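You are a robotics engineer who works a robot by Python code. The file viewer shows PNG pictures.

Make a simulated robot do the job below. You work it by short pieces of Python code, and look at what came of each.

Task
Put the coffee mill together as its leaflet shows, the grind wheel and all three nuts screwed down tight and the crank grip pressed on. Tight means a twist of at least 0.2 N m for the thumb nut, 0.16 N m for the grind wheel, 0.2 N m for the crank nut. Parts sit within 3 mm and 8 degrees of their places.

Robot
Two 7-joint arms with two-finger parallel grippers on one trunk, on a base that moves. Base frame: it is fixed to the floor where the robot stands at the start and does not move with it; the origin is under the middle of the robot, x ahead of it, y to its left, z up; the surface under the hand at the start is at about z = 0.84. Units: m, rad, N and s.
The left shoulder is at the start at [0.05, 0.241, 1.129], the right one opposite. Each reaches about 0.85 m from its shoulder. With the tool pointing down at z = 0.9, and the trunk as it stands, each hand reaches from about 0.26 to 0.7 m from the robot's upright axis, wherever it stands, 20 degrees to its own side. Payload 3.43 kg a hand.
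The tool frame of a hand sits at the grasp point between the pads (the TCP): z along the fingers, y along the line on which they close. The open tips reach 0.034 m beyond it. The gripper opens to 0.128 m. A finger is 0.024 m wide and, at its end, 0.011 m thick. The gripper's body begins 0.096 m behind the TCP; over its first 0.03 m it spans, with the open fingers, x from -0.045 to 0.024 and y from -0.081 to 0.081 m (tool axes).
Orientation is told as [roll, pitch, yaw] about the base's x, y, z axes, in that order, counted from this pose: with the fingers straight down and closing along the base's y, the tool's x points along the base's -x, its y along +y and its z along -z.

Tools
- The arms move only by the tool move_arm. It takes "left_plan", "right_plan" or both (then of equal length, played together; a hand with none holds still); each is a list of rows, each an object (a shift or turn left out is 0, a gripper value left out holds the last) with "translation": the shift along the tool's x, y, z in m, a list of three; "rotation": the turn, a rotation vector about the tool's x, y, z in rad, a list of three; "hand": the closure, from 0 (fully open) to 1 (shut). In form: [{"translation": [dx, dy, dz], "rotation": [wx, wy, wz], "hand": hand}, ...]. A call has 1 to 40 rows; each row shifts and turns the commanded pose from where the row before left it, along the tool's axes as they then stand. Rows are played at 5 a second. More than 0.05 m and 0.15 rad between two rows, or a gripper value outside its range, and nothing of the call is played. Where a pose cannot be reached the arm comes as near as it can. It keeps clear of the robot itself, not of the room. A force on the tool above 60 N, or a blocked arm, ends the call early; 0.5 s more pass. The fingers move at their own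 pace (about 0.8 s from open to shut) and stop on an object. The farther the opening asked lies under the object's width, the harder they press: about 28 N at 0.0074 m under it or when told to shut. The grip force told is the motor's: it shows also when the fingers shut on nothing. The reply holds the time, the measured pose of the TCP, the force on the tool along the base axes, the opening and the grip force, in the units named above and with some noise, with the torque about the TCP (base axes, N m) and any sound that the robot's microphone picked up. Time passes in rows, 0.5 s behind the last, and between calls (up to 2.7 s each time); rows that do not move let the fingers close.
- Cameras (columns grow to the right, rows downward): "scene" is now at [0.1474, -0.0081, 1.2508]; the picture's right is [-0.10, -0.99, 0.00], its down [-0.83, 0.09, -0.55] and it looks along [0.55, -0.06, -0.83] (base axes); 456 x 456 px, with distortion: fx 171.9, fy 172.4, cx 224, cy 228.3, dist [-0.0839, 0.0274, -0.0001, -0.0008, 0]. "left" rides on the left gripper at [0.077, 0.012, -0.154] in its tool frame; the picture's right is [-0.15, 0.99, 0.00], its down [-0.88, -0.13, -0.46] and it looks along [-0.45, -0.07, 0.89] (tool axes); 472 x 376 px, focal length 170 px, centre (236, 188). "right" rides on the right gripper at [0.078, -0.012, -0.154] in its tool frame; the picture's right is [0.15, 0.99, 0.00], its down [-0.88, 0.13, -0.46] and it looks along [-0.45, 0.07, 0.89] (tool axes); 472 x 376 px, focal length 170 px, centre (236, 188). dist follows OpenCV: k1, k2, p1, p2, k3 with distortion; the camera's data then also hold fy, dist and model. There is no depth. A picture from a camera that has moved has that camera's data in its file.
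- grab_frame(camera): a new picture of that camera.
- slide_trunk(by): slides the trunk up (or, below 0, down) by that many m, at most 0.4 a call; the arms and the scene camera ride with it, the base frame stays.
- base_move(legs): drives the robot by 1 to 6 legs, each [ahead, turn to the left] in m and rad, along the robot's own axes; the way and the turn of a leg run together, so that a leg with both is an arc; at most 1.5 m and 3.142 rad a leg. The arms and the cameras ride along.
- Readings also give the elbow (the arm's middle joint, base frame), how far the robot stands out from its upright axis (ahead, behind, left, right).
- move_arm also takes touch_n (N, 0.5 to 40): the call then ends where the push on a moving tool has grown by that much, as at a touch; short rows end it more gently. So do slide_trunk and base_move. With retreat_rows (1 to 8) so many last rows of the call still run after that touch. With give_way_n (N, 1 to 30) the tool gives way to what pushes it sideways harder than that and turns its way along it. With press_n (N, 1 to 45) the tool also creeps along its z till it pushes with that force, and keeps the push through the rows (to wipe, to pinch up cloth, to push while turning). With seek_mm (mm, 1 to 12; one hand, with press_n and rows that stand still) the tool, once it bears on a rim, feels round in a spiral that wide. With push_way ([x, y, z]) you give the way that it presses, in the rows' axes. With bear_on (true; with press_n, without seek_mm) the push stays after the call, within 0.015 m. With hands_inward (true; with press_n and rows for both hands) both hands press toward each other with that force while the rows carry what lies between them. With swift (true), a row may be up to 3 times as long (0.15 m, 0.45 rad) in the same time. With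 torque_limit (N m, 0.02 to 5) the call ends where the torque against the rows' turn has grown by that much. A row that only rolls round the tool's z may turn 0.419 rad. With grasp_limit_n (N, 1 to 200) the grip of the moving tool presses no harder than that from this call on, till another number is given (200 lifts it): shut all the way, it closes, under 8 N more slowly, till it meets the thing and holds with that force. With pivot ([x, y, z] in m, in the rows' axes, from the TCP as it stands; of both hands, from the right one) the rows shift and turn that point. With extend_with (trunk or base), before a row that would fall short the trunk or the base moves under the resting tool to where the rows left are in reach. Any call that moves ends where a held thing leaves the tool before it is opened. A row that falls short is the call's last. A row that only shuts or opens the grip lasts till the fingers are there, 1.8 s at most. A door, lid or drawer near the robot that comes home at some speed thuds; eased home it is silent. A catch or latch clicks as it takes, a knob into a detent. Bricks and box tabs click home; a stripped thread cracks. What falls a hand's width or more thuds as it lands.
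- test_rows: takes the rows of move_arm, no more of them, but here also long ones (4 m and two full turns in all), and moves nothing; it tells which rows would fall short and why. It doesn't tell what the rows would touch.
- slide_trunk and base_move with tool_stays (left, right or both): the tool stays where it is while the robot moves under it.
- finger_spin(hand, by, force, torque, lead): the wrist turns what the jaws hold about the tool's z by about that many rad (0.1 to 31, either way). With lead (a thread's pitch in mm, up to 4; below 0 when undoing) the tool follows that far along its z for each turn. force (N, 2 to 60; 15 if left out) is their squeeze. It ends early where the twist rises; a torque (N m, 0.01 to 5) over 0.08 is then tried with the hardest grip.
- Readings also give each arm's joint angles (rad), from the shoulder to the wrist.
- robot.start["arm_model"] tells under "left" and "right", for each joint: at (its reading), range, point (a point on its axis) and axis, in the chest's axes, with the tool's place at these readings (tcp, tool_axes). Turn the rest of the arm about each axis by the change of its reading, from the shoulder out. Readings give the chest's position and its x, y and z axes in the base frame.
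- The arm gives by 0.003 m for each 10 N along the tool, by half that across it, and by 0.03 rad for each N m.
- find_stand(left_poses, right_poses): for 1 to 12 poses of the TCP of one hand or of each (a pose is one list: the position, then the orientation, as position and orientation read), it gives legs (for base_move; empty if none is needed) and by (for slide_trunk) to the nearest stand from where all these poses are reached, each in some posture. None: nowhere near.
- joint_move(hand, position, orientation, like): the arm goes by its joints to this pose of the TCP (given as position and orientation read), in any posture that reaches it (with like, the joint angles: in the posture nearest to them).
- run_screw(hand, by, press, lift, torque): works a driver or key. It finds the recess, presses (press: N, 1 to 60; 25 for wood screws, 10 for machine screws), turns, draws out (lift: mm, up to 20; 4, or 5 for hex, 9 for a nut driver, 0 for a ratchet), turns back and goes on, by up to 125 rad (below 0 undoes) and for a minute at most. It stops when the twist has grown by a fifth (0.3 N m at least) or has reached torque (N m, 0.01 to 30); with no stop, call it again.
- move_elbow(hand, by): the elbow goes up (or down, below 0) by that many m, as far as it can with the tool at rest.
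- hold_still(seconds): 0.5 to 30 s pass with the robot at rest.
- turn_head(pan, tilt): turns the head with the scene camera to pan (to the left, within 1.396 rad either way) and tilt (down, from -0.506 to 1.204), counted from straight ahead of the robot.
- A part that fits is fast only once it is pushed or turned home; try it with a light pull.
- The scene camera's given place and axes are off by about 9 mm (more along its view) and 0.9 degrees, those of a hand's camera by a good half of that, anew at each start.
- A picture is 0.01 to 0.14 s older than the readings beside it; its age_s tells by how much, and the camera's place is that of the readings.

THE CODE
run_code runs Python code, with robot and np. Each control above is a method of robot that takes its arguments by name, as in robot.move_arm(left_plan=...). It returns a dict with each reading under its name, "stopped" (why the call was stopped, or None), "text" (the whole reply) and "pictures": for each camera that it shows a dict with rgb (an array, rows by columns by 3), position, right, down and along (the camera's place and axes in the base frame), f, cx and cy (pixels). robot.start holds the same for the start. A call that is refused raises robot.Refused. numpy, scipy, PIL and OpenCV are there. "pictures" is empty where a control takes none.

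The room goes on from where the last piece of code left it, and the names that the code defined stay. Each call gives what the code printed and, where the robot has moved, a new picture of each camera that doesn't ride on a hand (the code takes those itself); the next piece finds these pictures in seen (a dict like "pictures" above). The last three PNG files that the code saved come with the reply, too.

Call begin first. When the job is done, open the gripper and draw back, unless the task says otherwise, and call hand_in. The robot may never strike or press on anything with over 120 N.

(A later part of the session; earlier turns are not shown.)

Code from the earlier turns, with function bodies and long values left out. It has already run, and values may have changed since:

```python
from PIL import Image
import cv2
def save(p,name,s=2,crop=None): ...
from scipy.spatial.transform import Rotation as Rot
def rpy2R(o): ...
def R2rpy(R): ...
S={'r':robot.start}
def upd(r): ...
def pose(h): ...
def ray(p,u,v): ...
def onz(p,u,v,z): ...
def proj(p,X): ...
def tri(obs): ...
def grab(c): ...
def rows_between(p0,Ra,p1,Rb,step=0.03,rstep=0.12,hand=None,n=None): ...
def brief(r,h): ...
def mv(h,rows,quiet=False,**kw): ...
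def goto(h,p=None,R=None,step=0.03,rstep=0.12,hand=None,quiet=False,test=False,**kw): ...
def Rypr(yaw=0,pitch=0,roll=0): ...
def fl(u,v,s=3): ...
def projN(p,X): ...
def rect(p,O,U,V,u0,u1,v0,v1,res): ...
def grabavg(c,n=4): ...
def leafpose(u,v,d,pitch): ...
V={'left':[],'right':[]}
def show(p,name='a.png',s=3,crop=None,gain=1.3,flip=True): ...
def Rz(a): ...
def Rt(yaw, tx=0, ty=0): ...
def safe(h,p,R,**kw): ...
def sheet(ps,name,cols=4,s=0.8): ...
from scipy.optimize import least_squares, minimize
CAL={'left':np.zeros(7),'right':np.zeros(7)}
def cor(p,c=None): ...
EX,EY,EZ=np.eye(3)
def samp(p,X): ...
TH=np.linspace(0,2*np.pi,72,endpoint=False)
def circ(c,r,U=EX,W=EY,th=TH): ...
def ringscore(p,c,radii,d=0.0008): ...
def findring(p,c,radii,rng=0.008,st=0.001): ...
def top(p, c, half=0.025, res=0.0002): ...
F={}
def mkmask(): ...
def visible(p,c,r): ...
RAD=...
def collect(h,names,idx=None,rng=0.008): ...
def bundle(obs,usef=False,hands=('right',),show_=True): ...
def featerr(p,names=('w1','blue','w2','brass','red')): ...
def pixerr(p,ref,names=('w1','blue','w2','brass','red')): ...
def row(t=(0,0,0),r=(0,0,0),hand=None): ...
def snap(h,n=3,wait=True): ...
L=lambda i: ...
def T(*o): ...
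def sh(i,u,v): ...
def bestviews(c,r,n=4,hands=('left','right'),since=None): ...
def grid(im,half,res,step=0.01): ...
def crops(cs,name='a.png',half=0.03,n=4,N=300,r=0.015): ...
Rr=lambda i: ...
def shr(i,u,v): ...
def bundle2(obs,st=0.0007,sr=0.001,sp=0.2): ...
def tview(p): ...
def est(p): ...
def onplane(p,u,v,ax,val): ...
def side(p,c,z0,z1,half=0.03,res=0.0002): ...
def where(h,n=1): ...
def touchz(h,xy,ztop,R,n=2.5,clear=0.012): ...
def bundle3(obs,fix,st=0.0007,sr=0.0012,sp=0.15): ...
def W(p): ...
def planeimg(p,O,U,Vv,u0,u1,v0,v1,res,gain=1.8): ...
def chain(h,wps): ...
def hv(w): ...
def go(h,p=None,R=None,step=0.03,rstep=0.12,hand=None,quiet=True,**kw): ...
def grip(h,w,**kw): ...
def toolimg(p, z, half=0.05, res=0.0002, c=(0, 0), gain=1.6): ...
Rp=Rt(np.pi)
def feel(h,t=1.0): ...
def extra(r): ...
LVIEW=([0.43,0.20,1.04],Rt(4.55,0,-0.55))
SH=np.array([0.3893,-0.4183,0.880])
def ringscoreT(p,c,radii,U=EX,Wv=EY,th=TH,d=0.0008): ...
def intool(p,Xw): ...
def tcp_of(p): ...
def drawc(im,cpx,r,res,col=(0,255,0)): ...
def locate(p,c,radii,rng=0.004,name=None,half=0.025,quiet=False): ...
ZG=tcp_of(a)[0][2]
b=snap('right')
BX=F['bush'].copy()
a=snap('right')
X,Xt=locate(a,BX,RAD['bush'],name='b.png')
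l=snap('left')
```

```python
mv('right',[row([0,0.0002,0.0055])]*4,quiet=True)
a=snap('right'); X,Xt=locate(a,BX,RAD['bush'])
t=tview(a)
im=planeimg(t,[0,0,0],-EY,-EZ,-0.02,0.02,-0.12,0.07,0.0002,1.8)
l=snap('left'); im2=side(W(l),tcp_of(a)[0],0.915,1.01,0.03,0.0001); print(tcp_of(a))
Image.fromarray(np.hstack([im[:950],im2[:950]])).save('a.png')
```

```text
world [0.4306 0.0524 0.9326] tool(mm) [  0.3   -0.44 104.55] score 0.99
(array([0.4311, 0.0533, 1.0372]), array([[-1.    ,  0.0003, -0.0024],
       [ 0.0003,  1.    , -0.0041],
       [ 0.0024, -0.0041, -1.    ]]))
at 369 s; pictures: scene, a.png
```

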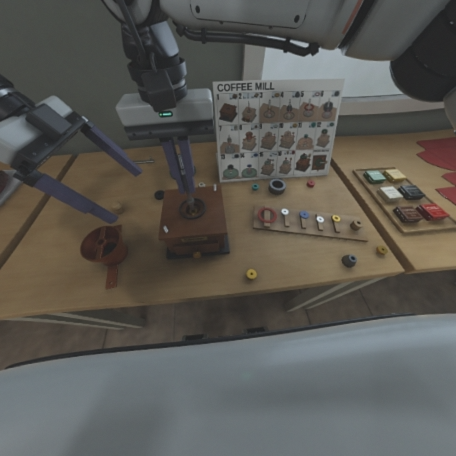

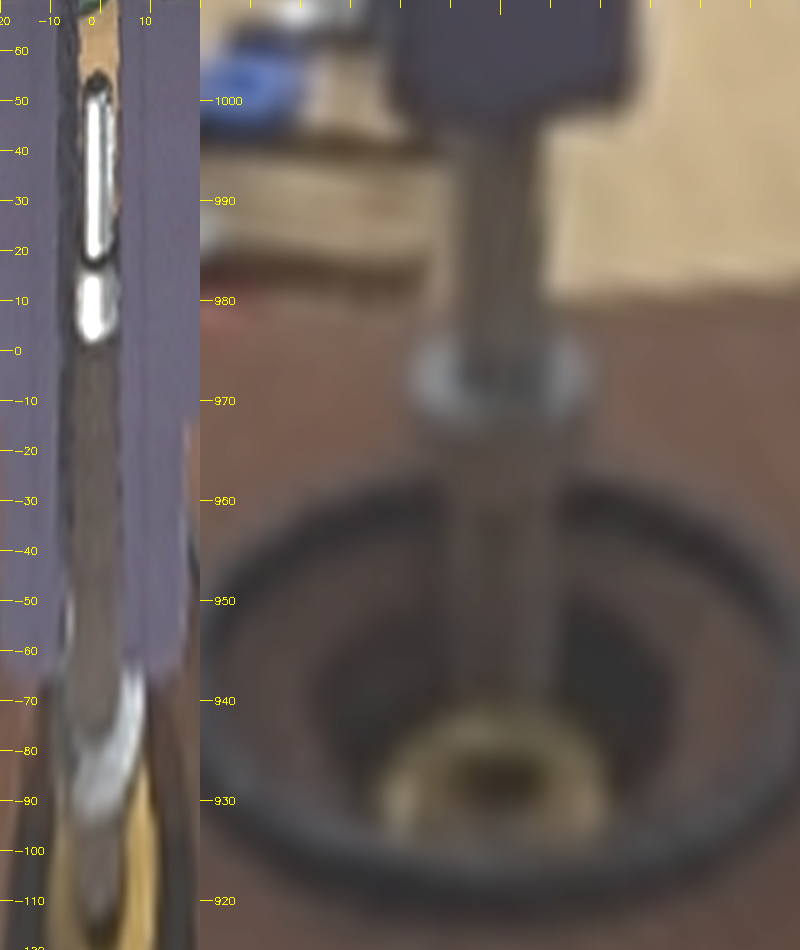

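```python
r=mv('right',[row([-0.0002,-0.0004,0.002])]*2+[row([0,0,0.0015])]*22,touch_n=4)
print(where('right')[0],feel('right'))
a=snap('right'); X,Xt=locate(a,BX,RAD['bush'])
l=snap('left'); im2=side(W(l),BX,0.915,1.01,0.04,0.0001)
Image.fromarray(im2).save('a.png')
```

```text
right t 374.3 p [0.4316, 0.0524, 1.0059] o [-0.002, 0.005, -0.001] F [0.2, -0.2, 1.2] T [-0.03, -0.01, -0.01] w 0.0094 g 28.2 stop stopped in row 24 (right hand): the force on the tool changed by as much as was asked; the commanded pose now lies on the row's line, as far along as the tool got
   > right joints allow a turn about the tool's z of: [5.236, -1.222]
   > stopped in row 24 (right hand): the force on the tool changed by as much as was asked; the commanded pose now lies on the row's line, as far along as the tool got
[0.4316 0.053  1.0055] (array([-0.6,  0. , -0.4]), array([-0.01,  0.  , -0.02]))
world [0.4299 0.052  0.9326] tool(mm) [ 1.54 -0.66 72.86] score 0.72
at 376 s; pictures: scene, a.png
```

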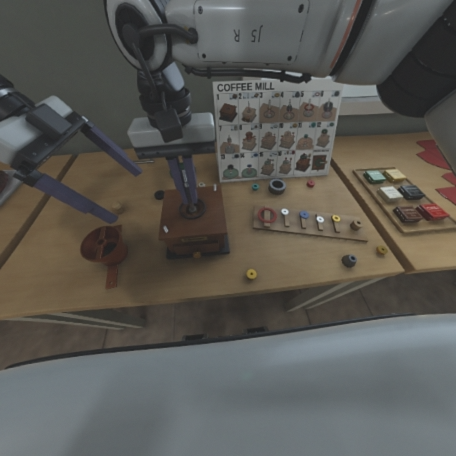

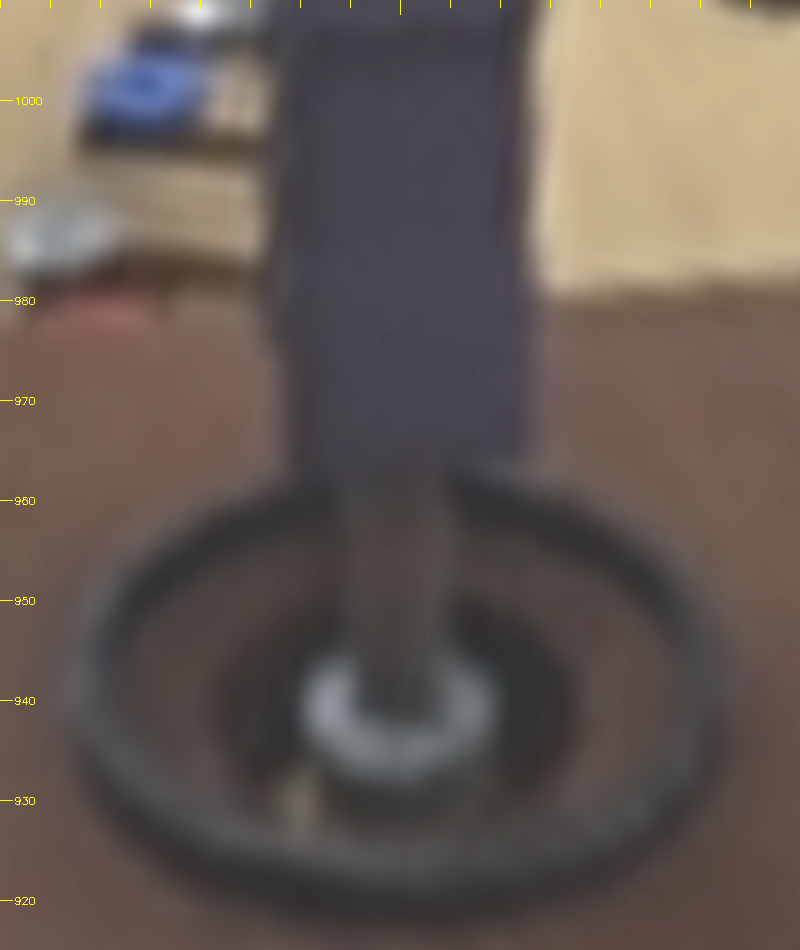

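```python
r=mv('right',[row()]*10,press_n=10)
print(where('right')[0])
r=grip('right',0.04)
mv('right',[row([0,0,-0.015])]*7,quiet=True)
a=snap('right'); show(a,'a.png',8,(195,100,275,230),gain=1.4)
l=snap('left'); im2=side(W(l),BX,0.92,1.07,0.04,0.00015)
Image.fromarray(im2).save('b.png')
```

```text
right t 378.5 p [0.4314, 0.0525, 1.0058] o [-0.002, 0.001, -0.001] F [-0.1, -0.6, 10.0] T [-0.09, 0.02, 0.01] w 0.0094 g 28.5 stop None
   > right joints allow a turn about the tool's z of: [5.236, -1.222]
[0.4319 0.0531 1.0049]
right t 379.8 p [0.4324, 0.0535, 1.0049] o [-0.003, 0.006, 0.001] F [-0.7, 0.4, -0.3] T [-0.02, 0.0, -0.01] w 0.0405 g 0.2 stop None
   > right joints allow a turn about the tool's z of: [5.236, -1.222]
at 383 s; pictures: scene, a.png, b.png
```

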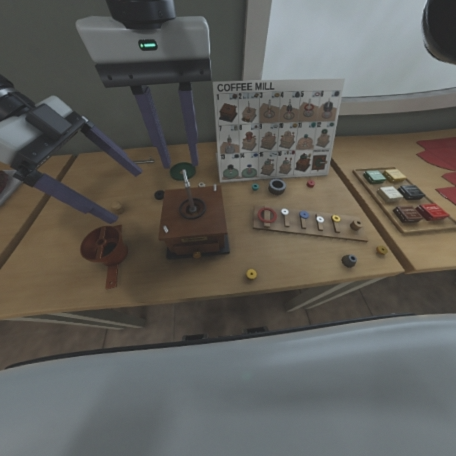

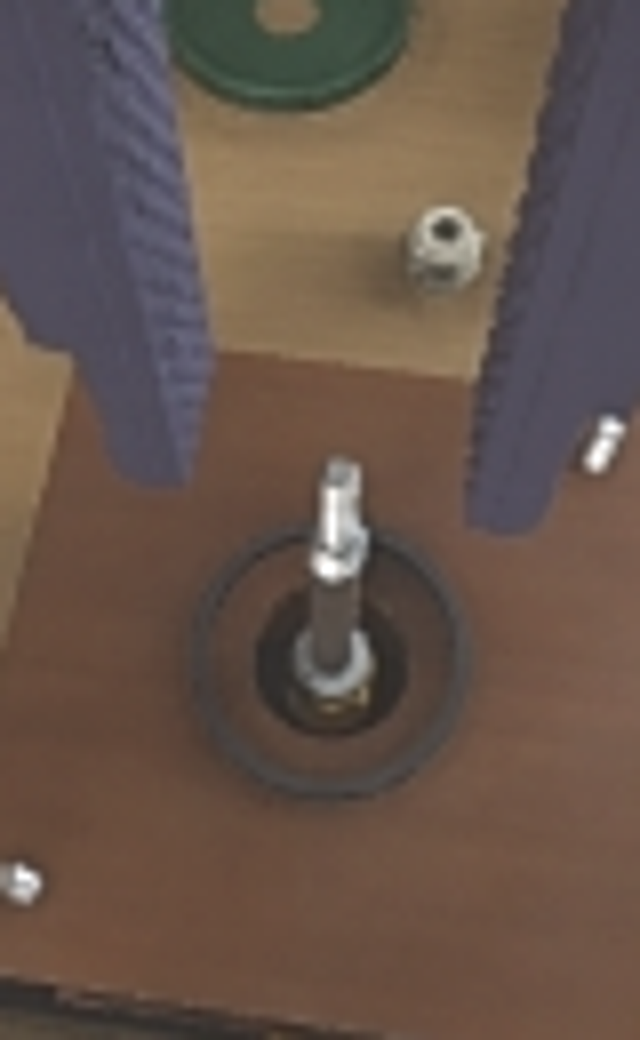

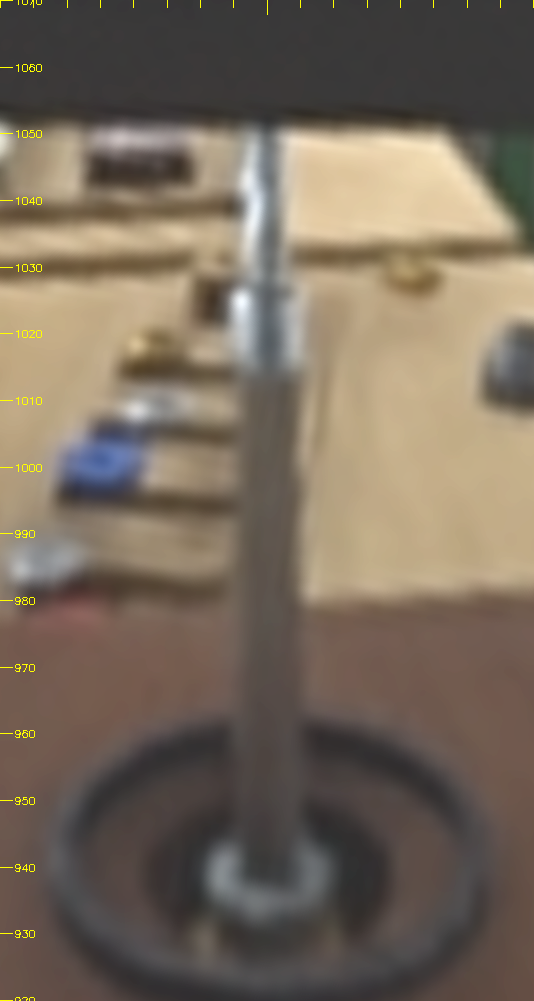

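```python
n0=len(V['right'])
for yw in (0,-1.5,-3.0):
    go('right',[BX[0],BX[1]-0.002,1.112],Rt(yw)); snap('right')
go('right',[BX[0],BX[1]-0.05,1.13],Rt(-1.5))
go('right',[0.42,-0.2,1.10],Rt(-0.2))
def fitcircle(views,c,r,fixz=False):
    def f(x):
        cc=np.array([x[0],x[1],c[2]*1000 if fixz else x[2]])/1000
        return -sum(ringscore(w,cc,[x[3]/1000],d=0.0006)/np.sqrt(x[3]/1000) for w in views)
    x0=np.r_[c,r]*1000
    o=minimize(f,x0,method='Nelder-Mead',options=dict(xatol=0.02,fatol=1e-4,initial_simplex=np.vstack([x0,x0+np.eye(4)*0.7]),maxiter=600))
    return o.x
vs=[W(V['right'][i]) for i in (42,44,45,46,47,48,49)]+[W(V['left'][i]) for i in (0,1,6,8,9,10,11)]
for r,z in ((0.033,0.945),(0.029,0.945),(0.018,0.941),(0.011,0.9326)): print(r,fitcircle(vs,np.array([0.431,0.053,z]),r))
for n,rs in (('red',(0.028,0.021)),('burr',(0.027,0.0195)),('brass',(0.012,0.0052)),('w1',(0.0108,0.0033)),('blue',(0.0135,0.0033)),('teal',(0.012,0.0052)),('rnut',(0.0128,0.003)),('wheel',(0.018,0.005)),('spring',(0.0095,0.0052)),('cone',(0.009,0.0052))):
    vs=[W(V[h][i]) for h,i in bestviews(F[n],rs[0],10) if i<64]
    print(n,[fitcircle(vs,F[n],r) for r in rs])
ims=[]
for p in V['right'][n0:n0+3]:
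    ims.append(planeimg(W(p),[0,0,1.058],-EY,EX,-0.073,-0.033,0.411,0.451,0.0001,1.2)[:400,:400])
Image.fromarray(np.hstack(ims)).save('a.png')
```

```text
0.033 [431.5348  52.9212 945.3238  33.1125]
0.029 [430.8722  52.9194 945.7929  29.6622]
0.018 [431.088   52.8275 940.9009  18.7447]
0.011 [431.0914  52.9215 933.123   10.5795]
red [array([ 454.1105, -158.2788,  860.1179,   28.5118]), array([ 453.8464, -158.1749,  859.9269,   20.787 ])]
burr [array([ 577.0071, -225.5166,  864.4897,   27.6942]), array([ 576.8565, -225.4017,  864.8469,   19.7227])]
brass [array([ 419.1162, -366.2506,  861.3967,   11.3705]), array([ 419.0294, -366.1218,  862.5549,    5.1623])]
w1 [array([ 461.4372, -216.3122,  859.7043,   10.5971]), array([ 461.3533, -216.2459,  860.1537,    3.2099])]
blue [array([ 443.3751, -272.9293,  861.2118,   13.4685]), array([ 443.2576, -272.6228,  861.5317,    3.2201])]
teal [array([ 584.6284, -149.9304,  855.9055,   11.5797]), array([ 584.647 , -149.5996,  856.6224,    4.967 ])]
rnut [array([ 585.6092, -356.5981,  854.9885,   12.7703]), array([ 585.8427, -356.4357,  855.0247,    2.9254])]
wheel [array([590.2059, 182.8706, 849.9246,  18.8262]), array([590.3626, 183.0613, 850.9659,   5.0295])]
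spring [array([598.8266,  34.6226, 869.1487,   9.4347]), array([599.0638,  34.9698, 869.3786,   5.0497])]
cone [array([ 286.9498, -347.646 ,  864.6096,    9.992 ]), array([ 286.9571, -347.4958,  864.8421,    5.5247])]
at 396 s; pictures: scene, a.png
```

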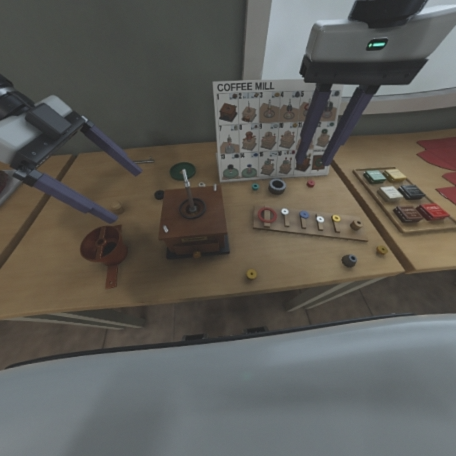

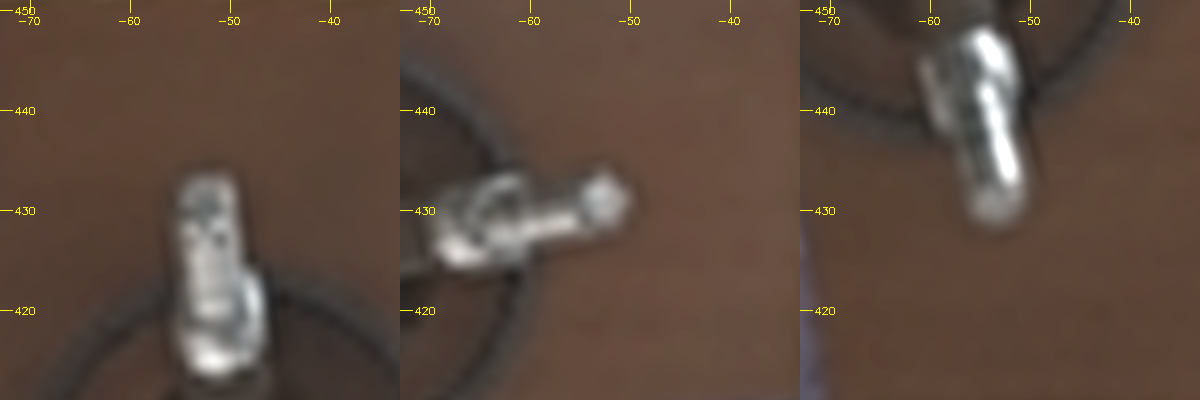

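```python
BX=np.array([0.4311,0.0529,0.9455]); GR=[0.0331,0.0296]
RAD.update(brass=[0.0116,0.0052],w1=[0.0106,0.0033],w2=[0.0106,0.0033],red=[0.0285,0.0208],burr=[0.0276,0.0197],teal=[0.0117,0.0051],cone=[0.0098,0.0054],wheel=[0.0185,0.0051])
F['brass']=np.array([0.419,-0.3668,0.861])
def level(h,R):
    _,Ra=where(h); return Rot.from_matrix(Ra.T@R).as_rotvec()
def approach(h,n,R,ztcp,w,c=None,radii=None,high=0.03,tol=0.0005,off=(0,0),name='b.png',touch=5):
    """bring the open jaws round part n, centred by the hand camera"""
    c=F[n] if c is None else c; radii=RAD[n] if radii is None else radii
    go(h,np.array([c[0],c[1],ztcp+high])-R@np.array([off[0],off[1],0]),R,hand=hv(w))
    for zz in (ztcp+min(high,0.012),ztcp+0.003,ztcp,ztcp,ztcp):
        p=snap(h,2); X,Xt=locate(p,c,radii,quiet=True,name=name); t,Ra=tcp_of(p)
        e=Xt+Ra.T@np.array([0,0,zz-c[2]])-np.array([off[0],off[1],0])
        print('  at z %.4f'%t[2],'part in tool',np.round(Xt*1000,2),'step',np.round(e*1000,1))
        if zz==ztcp and np.abs(e[:2]).max()<tol and abs(e[2])<0.0008: break
        k=max(1,int(np.ceil(np.linalg.norm(e)/0.004))); rv=Rot.from_matrix(Ra.T@R).as_rotvec()
        if np.linalg.norm(rv)<0.004: rv=rv*0
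        r=mv(h,[row(e/k,rv/k)]*k,quiet=True,touch_n=touch)
        if r['stopped']: break
    p=snap(h,2); X,Xt=locate(p,c,radii,name=name); print('tcp',tcp_of(p)[0]); return p,X,Xt
p,X,Xt=approach('right','brass',Rt(-0.2),0.8885,0.036)
show(p,'a.png',8,(185,120,285,220))
```

```text
at z 0.9203 part in tool [ 1.94  0.83 59.3 ] step [ 1.9  0.6 19.8]
  at z 0.8995 part in tool [-0.34  0.81 38.52] step [-0.4  0.9  8. ]
  at z 0.8916 part in tool [-0.8  -0.29 30.65] step [-0.8 -0.5  3.1]
  at z 0.8889 part in tool [ 0.12 -0.25 27.94] step [ 0.1 -0.2  0.4]
world [ 0.419  -0.3672  0.861 ] tool(mm) [ 0.1  -0.25 27.99] score 2.29
tcp [ 0.419 -0.367  0.889]
at 404 s; pictures: scene, b.png, a.png
```

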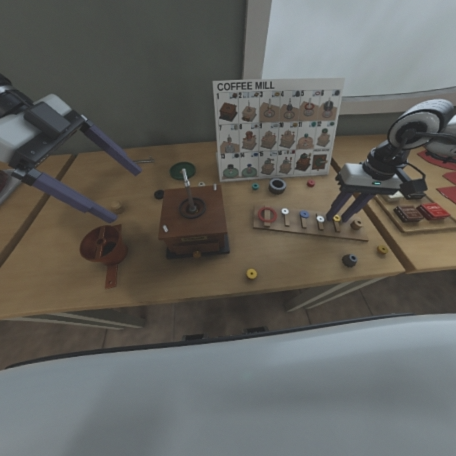

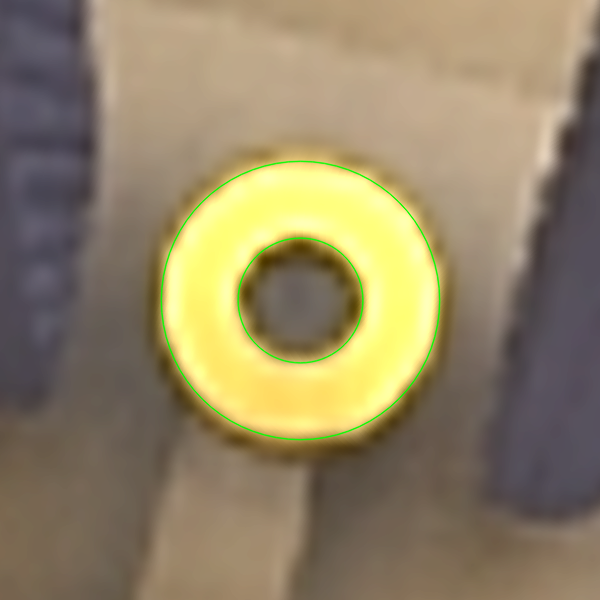

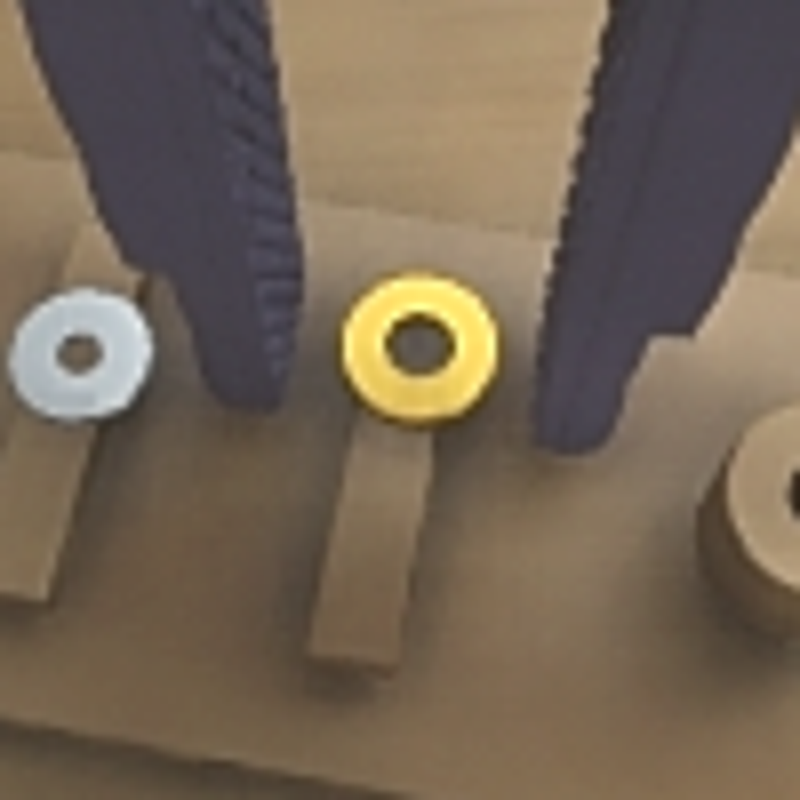

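```python
def heldpos(p,ct,radii,rng=0.003,name=None,half=0.025):
    t=tview(p); X,sc=findring(t,np.array(ct,float),radii,rng=rng)
    print('held at (tool mm)',np.round(X*1000,2),'score %.2f'%sc)
    if name:
        res=half/300; im=np.clip(rect(t,X,-EY,-EX,-half,half,-half,half,res)*1.5,0,255).astype(np.uint8).copy()
        for r in radii: drawc(im,(300,300),r,res)
        Image.fromarray(im).save(name)
    return X
def take(h,Xt,radii,wpre,force=12,lift=0.03,name='b.png',half=0.025):
    grip(h,wpre,quiet=True)
    r=grip(h,0.0,grasp_limit_n=force)
    p=snap(h,2); H0=heldpos(p,Xt,radii)
    mv(h,[row([0,0,-0.003])]*2+[row([0,0,-(lift-0.006)/3])]*3,quiet=True)
    p=snap(h,3); H=heldpos(p,H0,radii,name=name,half=half); print('width',S['r'][h+'_width'],'force',S['r'][h+'_finger_force'],S['r'][h+'_contact_force'])
    return p,H
p,H=take('right',Xt,RAD['brass'],0.029,12)
show(p,'a.png',8,(185,120,285,220))
```

```text
right t 405.8 p [0.419, -0.3672, 0.8895] o [0.002, -0.002, -0.203] F [0.3, -0.3, 0.4] T [-0.02, 0.02, -0.01] w 0.023 g 10.2 stop None
   > right joints allow a turn about the tool's z of: [5.236, -0.698]
held at (tool mm) [ 0.14  0.44 27.99] score 2.25
held at (tool mm) [ 0.01  0.42 27.99] score 2.04
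width 0.023 force 10.4 [0.1, -0.4, 0.3]
at 408 s; pictures: scene, b.png, a.png
```

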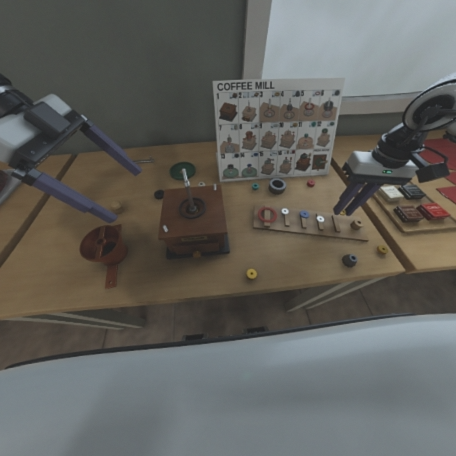

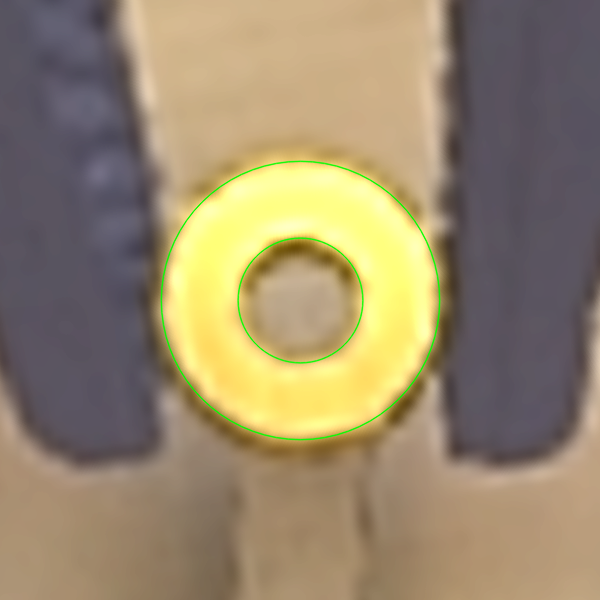

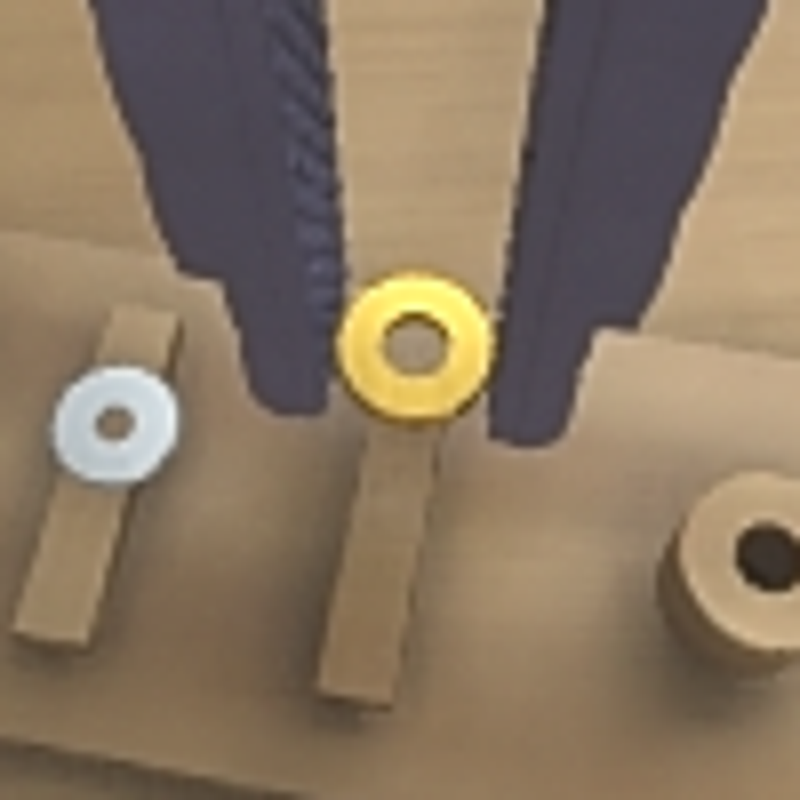

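```python
CAL['right'][0]-=0.0004; H[1]-=0.0004
def hullmask(t,pts,m):
    mx,my=projN(t,np.array(pts,float)); cv2.fillConvexPoly(m,cv2.convexHull(np.c_[mx,my].round().astype(np.int32)),1)
def occl(p,held=()):
    """pixels hidden by the hand and by held cylinders (x,y,z0,z1,r in the tool frame)"""
    t=tview(p); m=np.zeros((376,472),np.uint8); w=p['w']/2
    for s in (1,-1):
        hullmask(t,[(x,s*(w+d),z) for x in (-0.013,0.014) for d in (0,0.012) for z in (0.034,-0.015)],m)
        hullmask(t,[(x,s*(w+d),z) for x in (-0.013,0.014) for d in (0,0.018) for z in (-0.009,-0.096)],m)
    hullmask(t,[(x,y,z) for x in (-0.045,0.024) for y in (-0.085,0.085) for z in (-0.094,-0.125)],m); m[262:]=1
    for x,y,z0,z1,r in held:
        hullmask(t,np.vstack([circ([x,y,z0],r),circ([x,y,z1],r)]),m)
    return m
def cylmask(w,m,c,z0,z1,r): hullmask(w,np.vstack([circ([c[0],c[1],z0],r),circ([c[0],c[1],z1],r)]),m)
def m_circle(r,z,n=72,c=(0,0)):
    th=np.linspace(0,2*np.pi,n,endpoint=False); N=np.c_[np.cos(th),np.sin(th),0*th]; return N*r+[c[0],c[1],z],N
def m_square(a,z,n=30):
    s=np.linspace(-a*0.95,a*0.95,n); P=[];N=[]
    for nx,ny in ((1,0),(-1,0),(0,1),(0,-1)):
        P.append(np.c_[nx*a+abs(ny)*s,ny*a+abs(nx)*s,0*s+z]); N.append(np.tile([nx,ny,0.],(n,1)))
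    return np.vstack(P),np.vstack(N)
def fitmodel(p,model,c,m=None,rng=0.004,dof=2,yaw=0,d=0.0008,w=None):
    w=W(p) if w is None else w
    P=np.vstack([a for a,b in model]); N=np.vstack([b for a,b in model]); c=np.array([c[0],c[1],0.])
    mx,my=projN(w,P@Rz(yaw).T+c); ok=(mx>3)&(my>3)&(mx<468)&(my<372)
    if m is not None:
        mm=cv2.dilate(m,np.ones((7,7),np.uint8)); ok&=mm[np.clip(my,0,375).round().astype(int),np.clip(mx,0,471).round().astype(int)]==0
    P=P[ok];N=N[ok]
    def sc(x):
        x=np.r_[x,np.zeros(4-len(x))]/1000; R=Rz(yaw+x[2]*10); Q=P@R.T+c+[x[0],x[1],x[3]]; M=N@R.T
        I=samp(w,np.stack([Q-d*M,Q+d*M])); return np.sqrt(np.linalg.norm(I[0]-I[1],axis=1)+1).mean()
    g=np.arange(-rng*1000,rng*1000+1e-9,1.0); b=max((sc([x,y]),x,y) for x in g for y in g)
    x0=np.r_[b[1:],np.zeros(dof-2)]
    o=minimize(lambda x:-sc(x),x0,method='Nelder-Mead',options=dict(xatol=0.02,fatol=1e-5,initial_simplex=np.vstack([x0,x0+0.4*np.eye(dof)])))
    x=np.r_[o.x,np.zeros(4-dof)]/1000
    return c+[x[0],x[1],x[3]],yaw+x[2]*10,-o.fun,len(P)
M_RING=[m_circle(0.0331,0.9453),m_circle(0.0296,0.9457)]
for a_ in (0.077,0.0775,0.078):
    print(a_,np.mean([np.r_[fitmodel(V['right'][i],[m_square(a_,0.941)],BX,occl(V['right'][i]),dof=4)[0],fitmodel(V['right'][i],[m_square(a_,0.941)],BX,occl(V['right'][i]),dof=4)[1:3]] for i in (42,44,45,46,47)],0))
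go('right',[0.42,-0.3,1.02],Rt(-0.1))
go('right',[0.42,-0.1,1.115],Rt(0))
go('right',[BX[0],BX[1],1.112],Rt(0))
go('right',[BX[0],BX[1],1.098],Rt(0),step=0.005,touch_n=3)
p=snap('right'); m=occl(p,[(H[0],H[1],0.027,0.033,0.012)]); cylmask(W(p),m,BX,0.94,1.058,0.005)
for mod in (M_RING,[m_square(0.0775,0.941)]):
    c,yw,sc,n=fitmodel(p,mod,BX,m,dof=2 if mod is M_RING else 3); print(c,yw,sc,n,intool(p,[c[0],c[1],1.058])*1000)
show(p,'a.png',8,(185,100,285,200))
im=p['rgb'].copy(); im[m>0]//=2; Image.fromarray(im[::-1,::-1]).resize((944,752)).save('b.png')
```

```text
0.077 [ 0.4308  0.0533  0.0015 -0.0008  5.6517]
0.0775 [ 0.4308  0.0532  0.0001 -0.0007  5.6381]
0.078 [ 0.431   0.0531 -0.0011 -0.0017  5.6187]
[0.4327 0.0523 0.    ] 0.0 2.913817882537842 103 [-1.9107  0.9854 39.5556]
[0.4311 0.0524 0.    ] -0.0009907989751031592 5.5039472579956055 87 [-0.3828  1.066  39.5508]
at 415 s; pictures: scene, a.png, b.png
```

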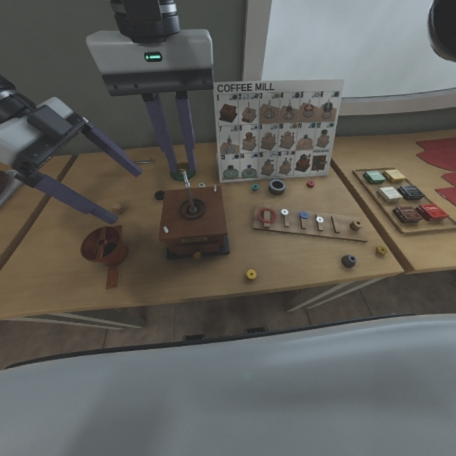

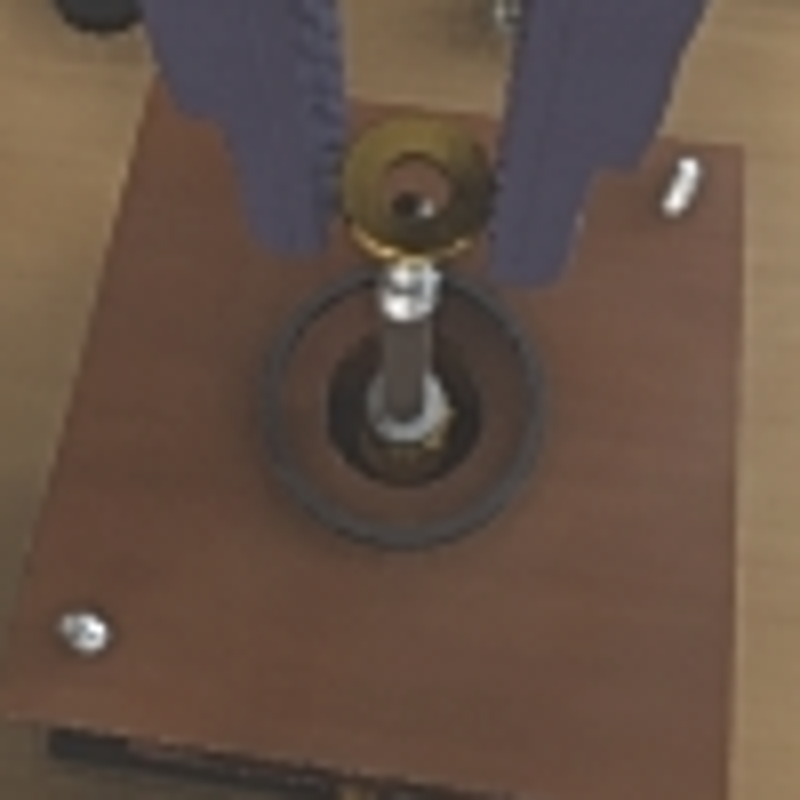

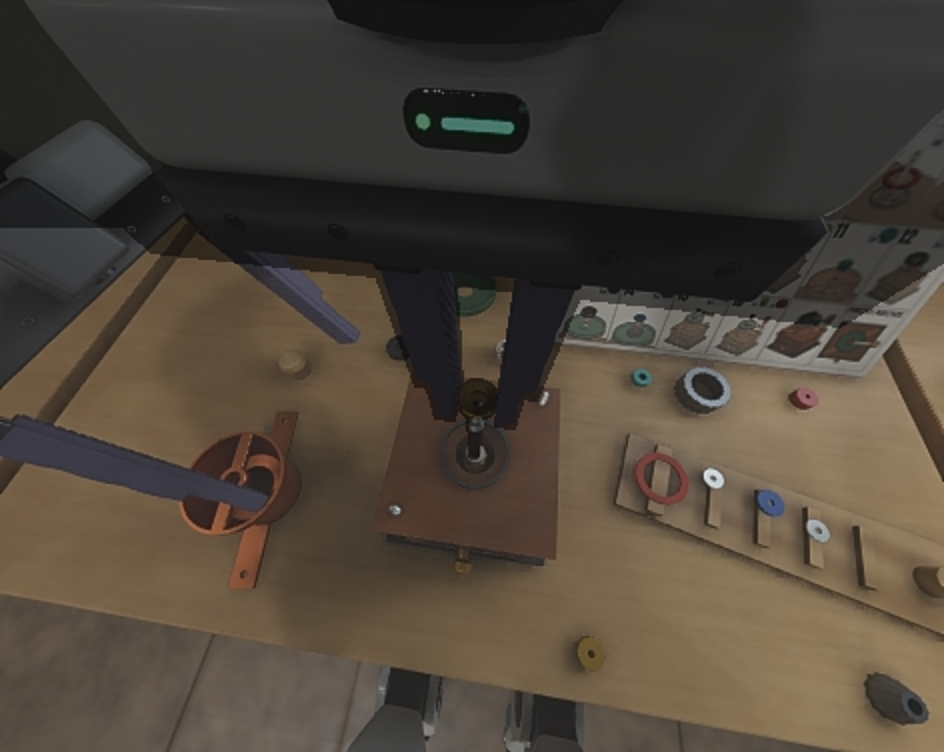

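```python
BOX={'c':np.array([0.4310,0.0530]),'yaw':0.0}
M_SQ=[m_square(0.0775,0.941)]
OCC=[]   # cylinders on the mill that hide box edges: (dx,dy,z0,z1,r)
def axis(h,held,z,local=(0,0),n=2,p=None):
    """the point of the mill (local x,y) at height z, in the tool frame"""
    p=snap(h,n) if p is None else p; m=occl(p,held); w=W(p)
    cylmask(w,m,BOX['c'],0.94,1.058,0.005)
    for dx,dy,z0,z1,r in OCC: cylmask(w,m,BOX['c']+(Rz(BOX['yaw'])@[dx,dy,0])[:2],z0,z1,r)
    c,yw,sc,k=fitmodel(p,M_SQ,BOX['c'],m,dof=3,yaw=BOX['yaw'],rng=0.003)
    X=c+Rz(yw)@[local[0],local[1],0]; X[2]=z
    return intool(p,X),p,(c,yw,sc,k)
def servo(h,Hb,held,zs,R,local=(0,0),tol=0.0003,tries=4,touch=3,step=0.003,n_last=True):
    """bring the tool point Hb on to the vertical through the mill's point, at the heights zs in turn"""
    r=None
    for i,z in enumerate(list(zs)+[zs[-1]]*tries):
        T,p,info=axis(h,held,z,local); e=T-Hb; t,Ra=tcp_of(p)
        print('  z %.4f'%(t+Ra@Hb)[2],'err',np.round(e*1000,2),'box',np.round(info[0][:2]*1000,1),'%.4f'%info[1],'sc %.1f'%info[2],info[3])
        if i>=len(zs) and np.abs(e[:2]).max()<tol: break
        if i==len(zs)+tries-1: break
        if i>=len(zs): e[2]=np.clip(e[2],0,0.0005); e[:2]*=0.8
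        rv=Rot.from_matrix(Ra.T@R).as_rotvec()
        if np.linalg.norm(rv)<0.005 or i>=len(zs): rv*=0
        k=max(1,int(np.ceil(np.linalg.norm(e)/step)))
        rows=[row(e/k,rv/k)]*k
        if k>2: rows=[row([e[0],e[1],e[2]/k],rv)]+[row([0,0,e[2]/k])]*(k-1)
        r=mv(h,rows[:40],quiet=True,touch_n=touch,pivot=[float(x) for x in Hb])
        if r['stopped']: print('STOPPED at',(where(h)[0]+where(h)[1]@Hb)); return p,False
    return p,True
grip('right',0.0,grasp_limit_n=22)
p=snap('right'); H=heldpos(p,H,[0.0116,0.0052])
Hb=np.array([0.0,0.0,0.032]); held=[(0,0,0.027,0.033,0.012)]
p,ok=servo('right',Hb,held,[1.062,1.045,1.031],Rt(0))
show(p,'a.png',8,(185,120,285,220))
Image.fromarray(planeimg(tview(p),[0,0,0.028],-EY,-EX,-0.02,0.02,-0.02,0.025,0.00006,1.5)).save('b.png')
```

```text
right t 415.6 p [0.4297, 0.0512, 1.0976] o [0.006, -0.004, 0.0] F [0.4, 0.1, 0.3] T [0.03, -0.01, 0.01] w 0.0227 g 21.7 stop None
   > right joints allow a turn about the tool's z of: [5.411, -1.222]
held at (tool mm) [-0.54 -0.29 27.99] score 0.95
  z 1.0655 err [-0.21  0.79  3.47] box [430.4  52.2] -0.0030 sc 5.6 87
  z 1.0627 err [-0.13 -0.29 17.75] box [430.8  52.9] -0.0012 sc 5.5 88
  z 1.0448 err [ 0.57  0.34 13.81] box [430.8  52.5] -0.0000 sc 5.5 93
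  z 1.0317 err [-0.46 -0.88  0.73] box [431.6  53. ] -0.0005 sc 5.4 91
  z 1.0300 err [ 0.57  0.45 -1.01] box [430.8  52.6] -0.0019 sc 5.6 92
  z 1.0312 err [-0.51  0.14  0.18] box [431.   52.7] -0.0026 sc 5.9 92
  z 1.0315 err [ 0.67 -0.6   0.53] box [431.3  52.3] -0.0002 sc 5.7 92
at 425 s; pictures: scene, a.png, b.png
```

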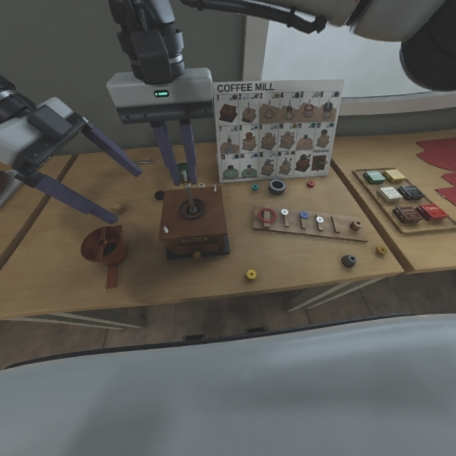

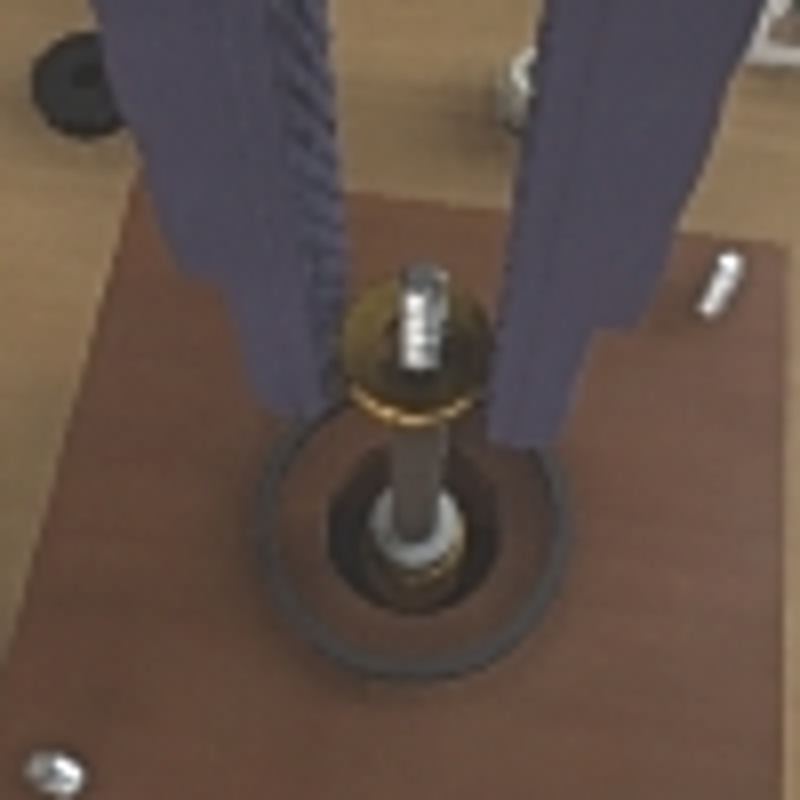

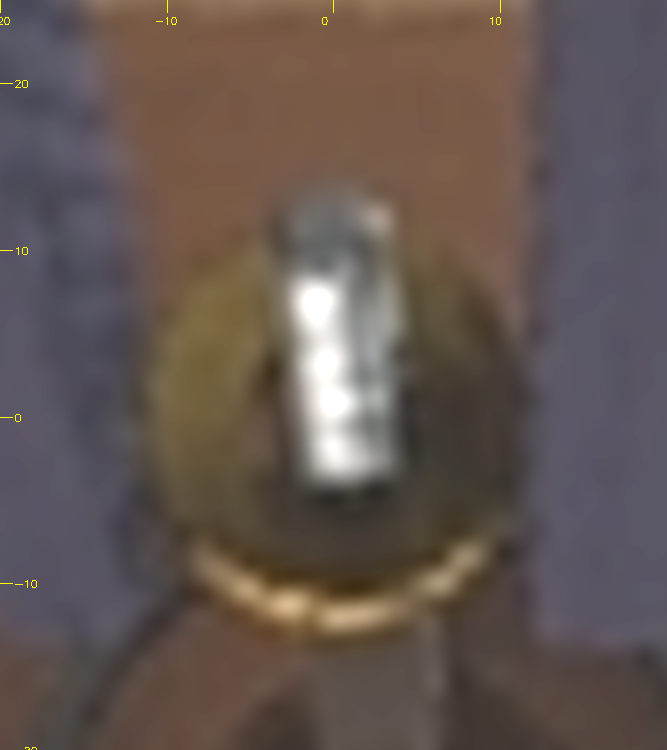

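```python
def down(h,d,touch=3,step=0.001,first=(0,0),quiet=False,**kw):
    k=int(np.ceil(d/step)); rows=[row([first[0],first[1],d/k])]+[row([0,0,d/k])]*(k-1)
    for i in range(0,k,40):
        r=upd(robot.move_arm(**{h+'_plan':rows[i:i+40]},touch_n=touch,**kw))
        if r['stopped']: break
    t,_=where(h)
    if not quiet: print('down: tcp',t,'F',r[h+'_contact_force'],'T',r[h+'_torque'],'w',r[h+'_width'],'STOP' if r['stopped'] else 'free',[e for e in extra(r) if 'force on the tool changed' not in e])
    return r,t
r,t=down('right',0.014,first=(0.0004,-0.0004))
print('washer bottom',t[2]-0.032,feel('right'))
T,p,info=axis('right',held,t[2]-0.032); print(T*1000)
Image.fromarray(planeimg(tview(p),[0,0,0.028],-EY,-EX,-0.02,0.02,-0.02,0.025,0.00006,1.5)).save('b.png')
```

```text
down: tcp [0.4299 0.0521 1.0487] F [-0.6, -0.1, 0.1] T [0.0, 0.02, 0.0] w 0.0227 free []
washer bottom 1.0166868740234012 (array([-0.7, -0.3,  0.1]), array([ 0.  , -0.01, -0.01]))
[-0.7068  0.6443 32.0241]
at 430 s; pictures: scene, b.png
```

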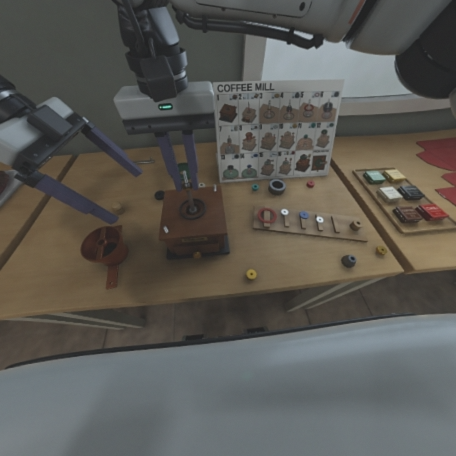

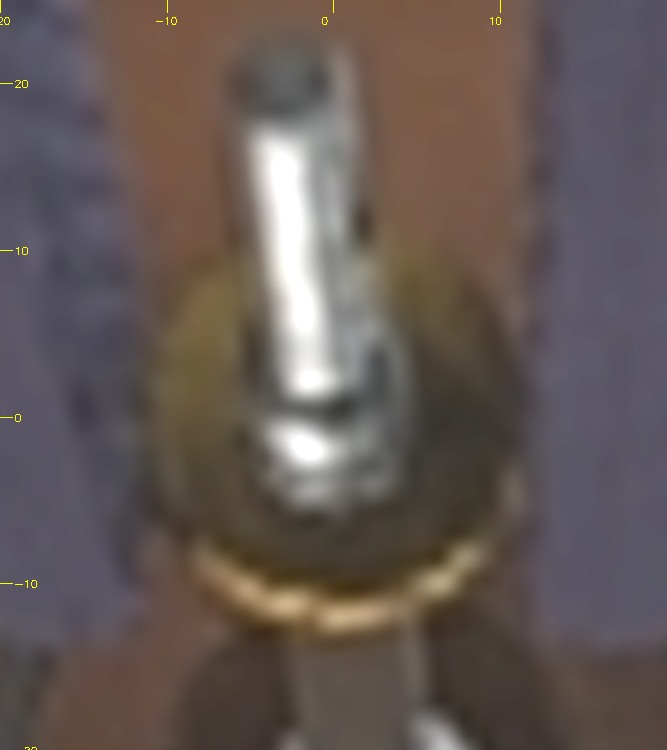

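```python
r,t=down('right',0.035,step=0.003,first=(-0.0005,0.0005))
T,p,info=axis('right',held,t[2]-0.032); print(T*1000)
r,t=down('right',t[2]-0.983,step=0.003,first=T[:2]*0.7)
T,p,info=axis('right',held,t[2]-0.032); print(T*1000)
r,t=down('right',t[2]-0.977,step=0.001)
p=snap('right'); show(p,'a.png',8,(185,120,285,220),gain=1.7)
```

```text
down: tcp [0.4312 0.0532 1.0486] F [-0.6, -0.3, 0.2] T [0.01, 0.0, -0.01] w 0.0227 STOP []
[ 0.2567  0.1376 32.1106]
down: tcp [0.4314 0.0528 0.9815] F [0.3, -0.8, -0.5] T [-0.01, 0.0, -0.02] w 0.0227 free []
[-0.0974  0.1554 32.3953]
down: tcp [0.4313 0.0532 0.9775] F [0.3, -0.6, 0.0] T [0.02, 0.0, 0.02] w 0.0227 free []
at 438 s; pictures: scene, a.png
```

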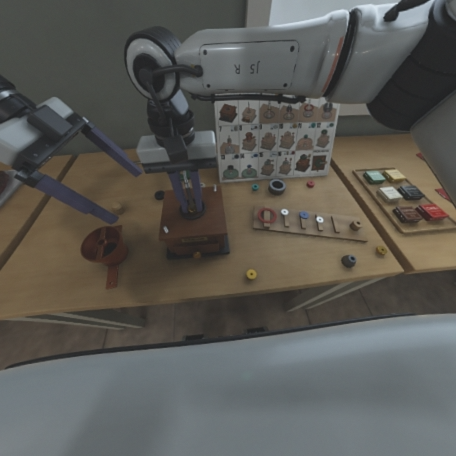

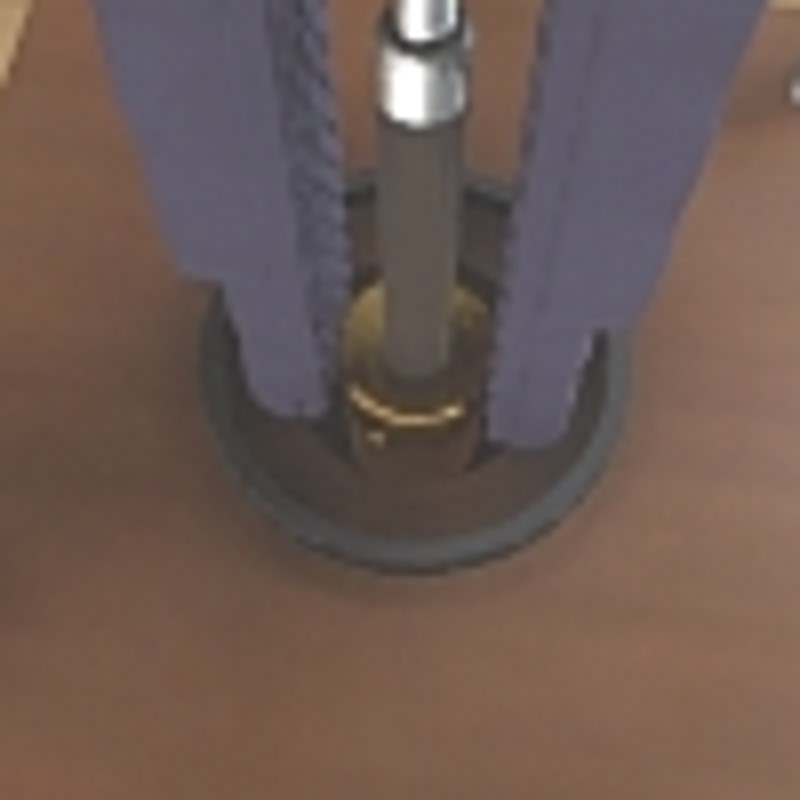

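```python
grip('right',0.0275)
mv('right',[row([0,0,-0.005])]*2+[row([0,0,-0.01])]*2,quiet=True)
p=snap('right'); show(p,'a.png',8,(185,120,285,220),gain=1.7)
mv('right',[row([0,0,-0.02],hand=hv(0.045))]*6,quiet=True)
l=snap('left'); Image.fromarray(side(W(l),BX,0.92,0.98,0.04,0.0001)).save('c.png')
go('right',[0.36,-0.25,1.08],Rt(0))
p,X,Xt=approach('right','cone',Rt(0),0.8765,0.05,high=0.045)
show(p,'b.png',8,(185,120,285,220),gain=1.5)
```

```text
right t 439.2 p [0.4306, 0.0525, 0.9786] o [-0.001, 0.006, -0.001] F [-0.2, -0.3, -0.2] T [-0.02, 0.02, 0.0] w 0.0279 g 0.0 stop None
   > right joints allow a turn about the tool's z of: [5.236, -1.222]
  at z 0.9229 part in tool [-3.37 -0.57 57.88] step [-3.3 -0.7 34.4]
  at z 0.8885 part in tool [ 1.55  0.57 23.5 ] step [1.6 0.5 9. ]
  at z 0.8794 part in tool [-0.1  -0.51 14.38] step [-0.1 -0.5  2.9]
  at z 0.8766 part in tool [ 0.77  0.57 11.56] step [0.8 0.6 0.1]
  at z 0.8771 part in tool [-0.38 -0.46 12.03] step [-0.4 -0.4  0.6]
world [ 0.2872 -0.3486  0.865 ] tool(mm) [-0.37 -0.48 12.03] score 1.77
tcp [ 0.2868 -0.3481  0.8771]
at 455 s; pictures: scene, a.png, c.png, b.png
```

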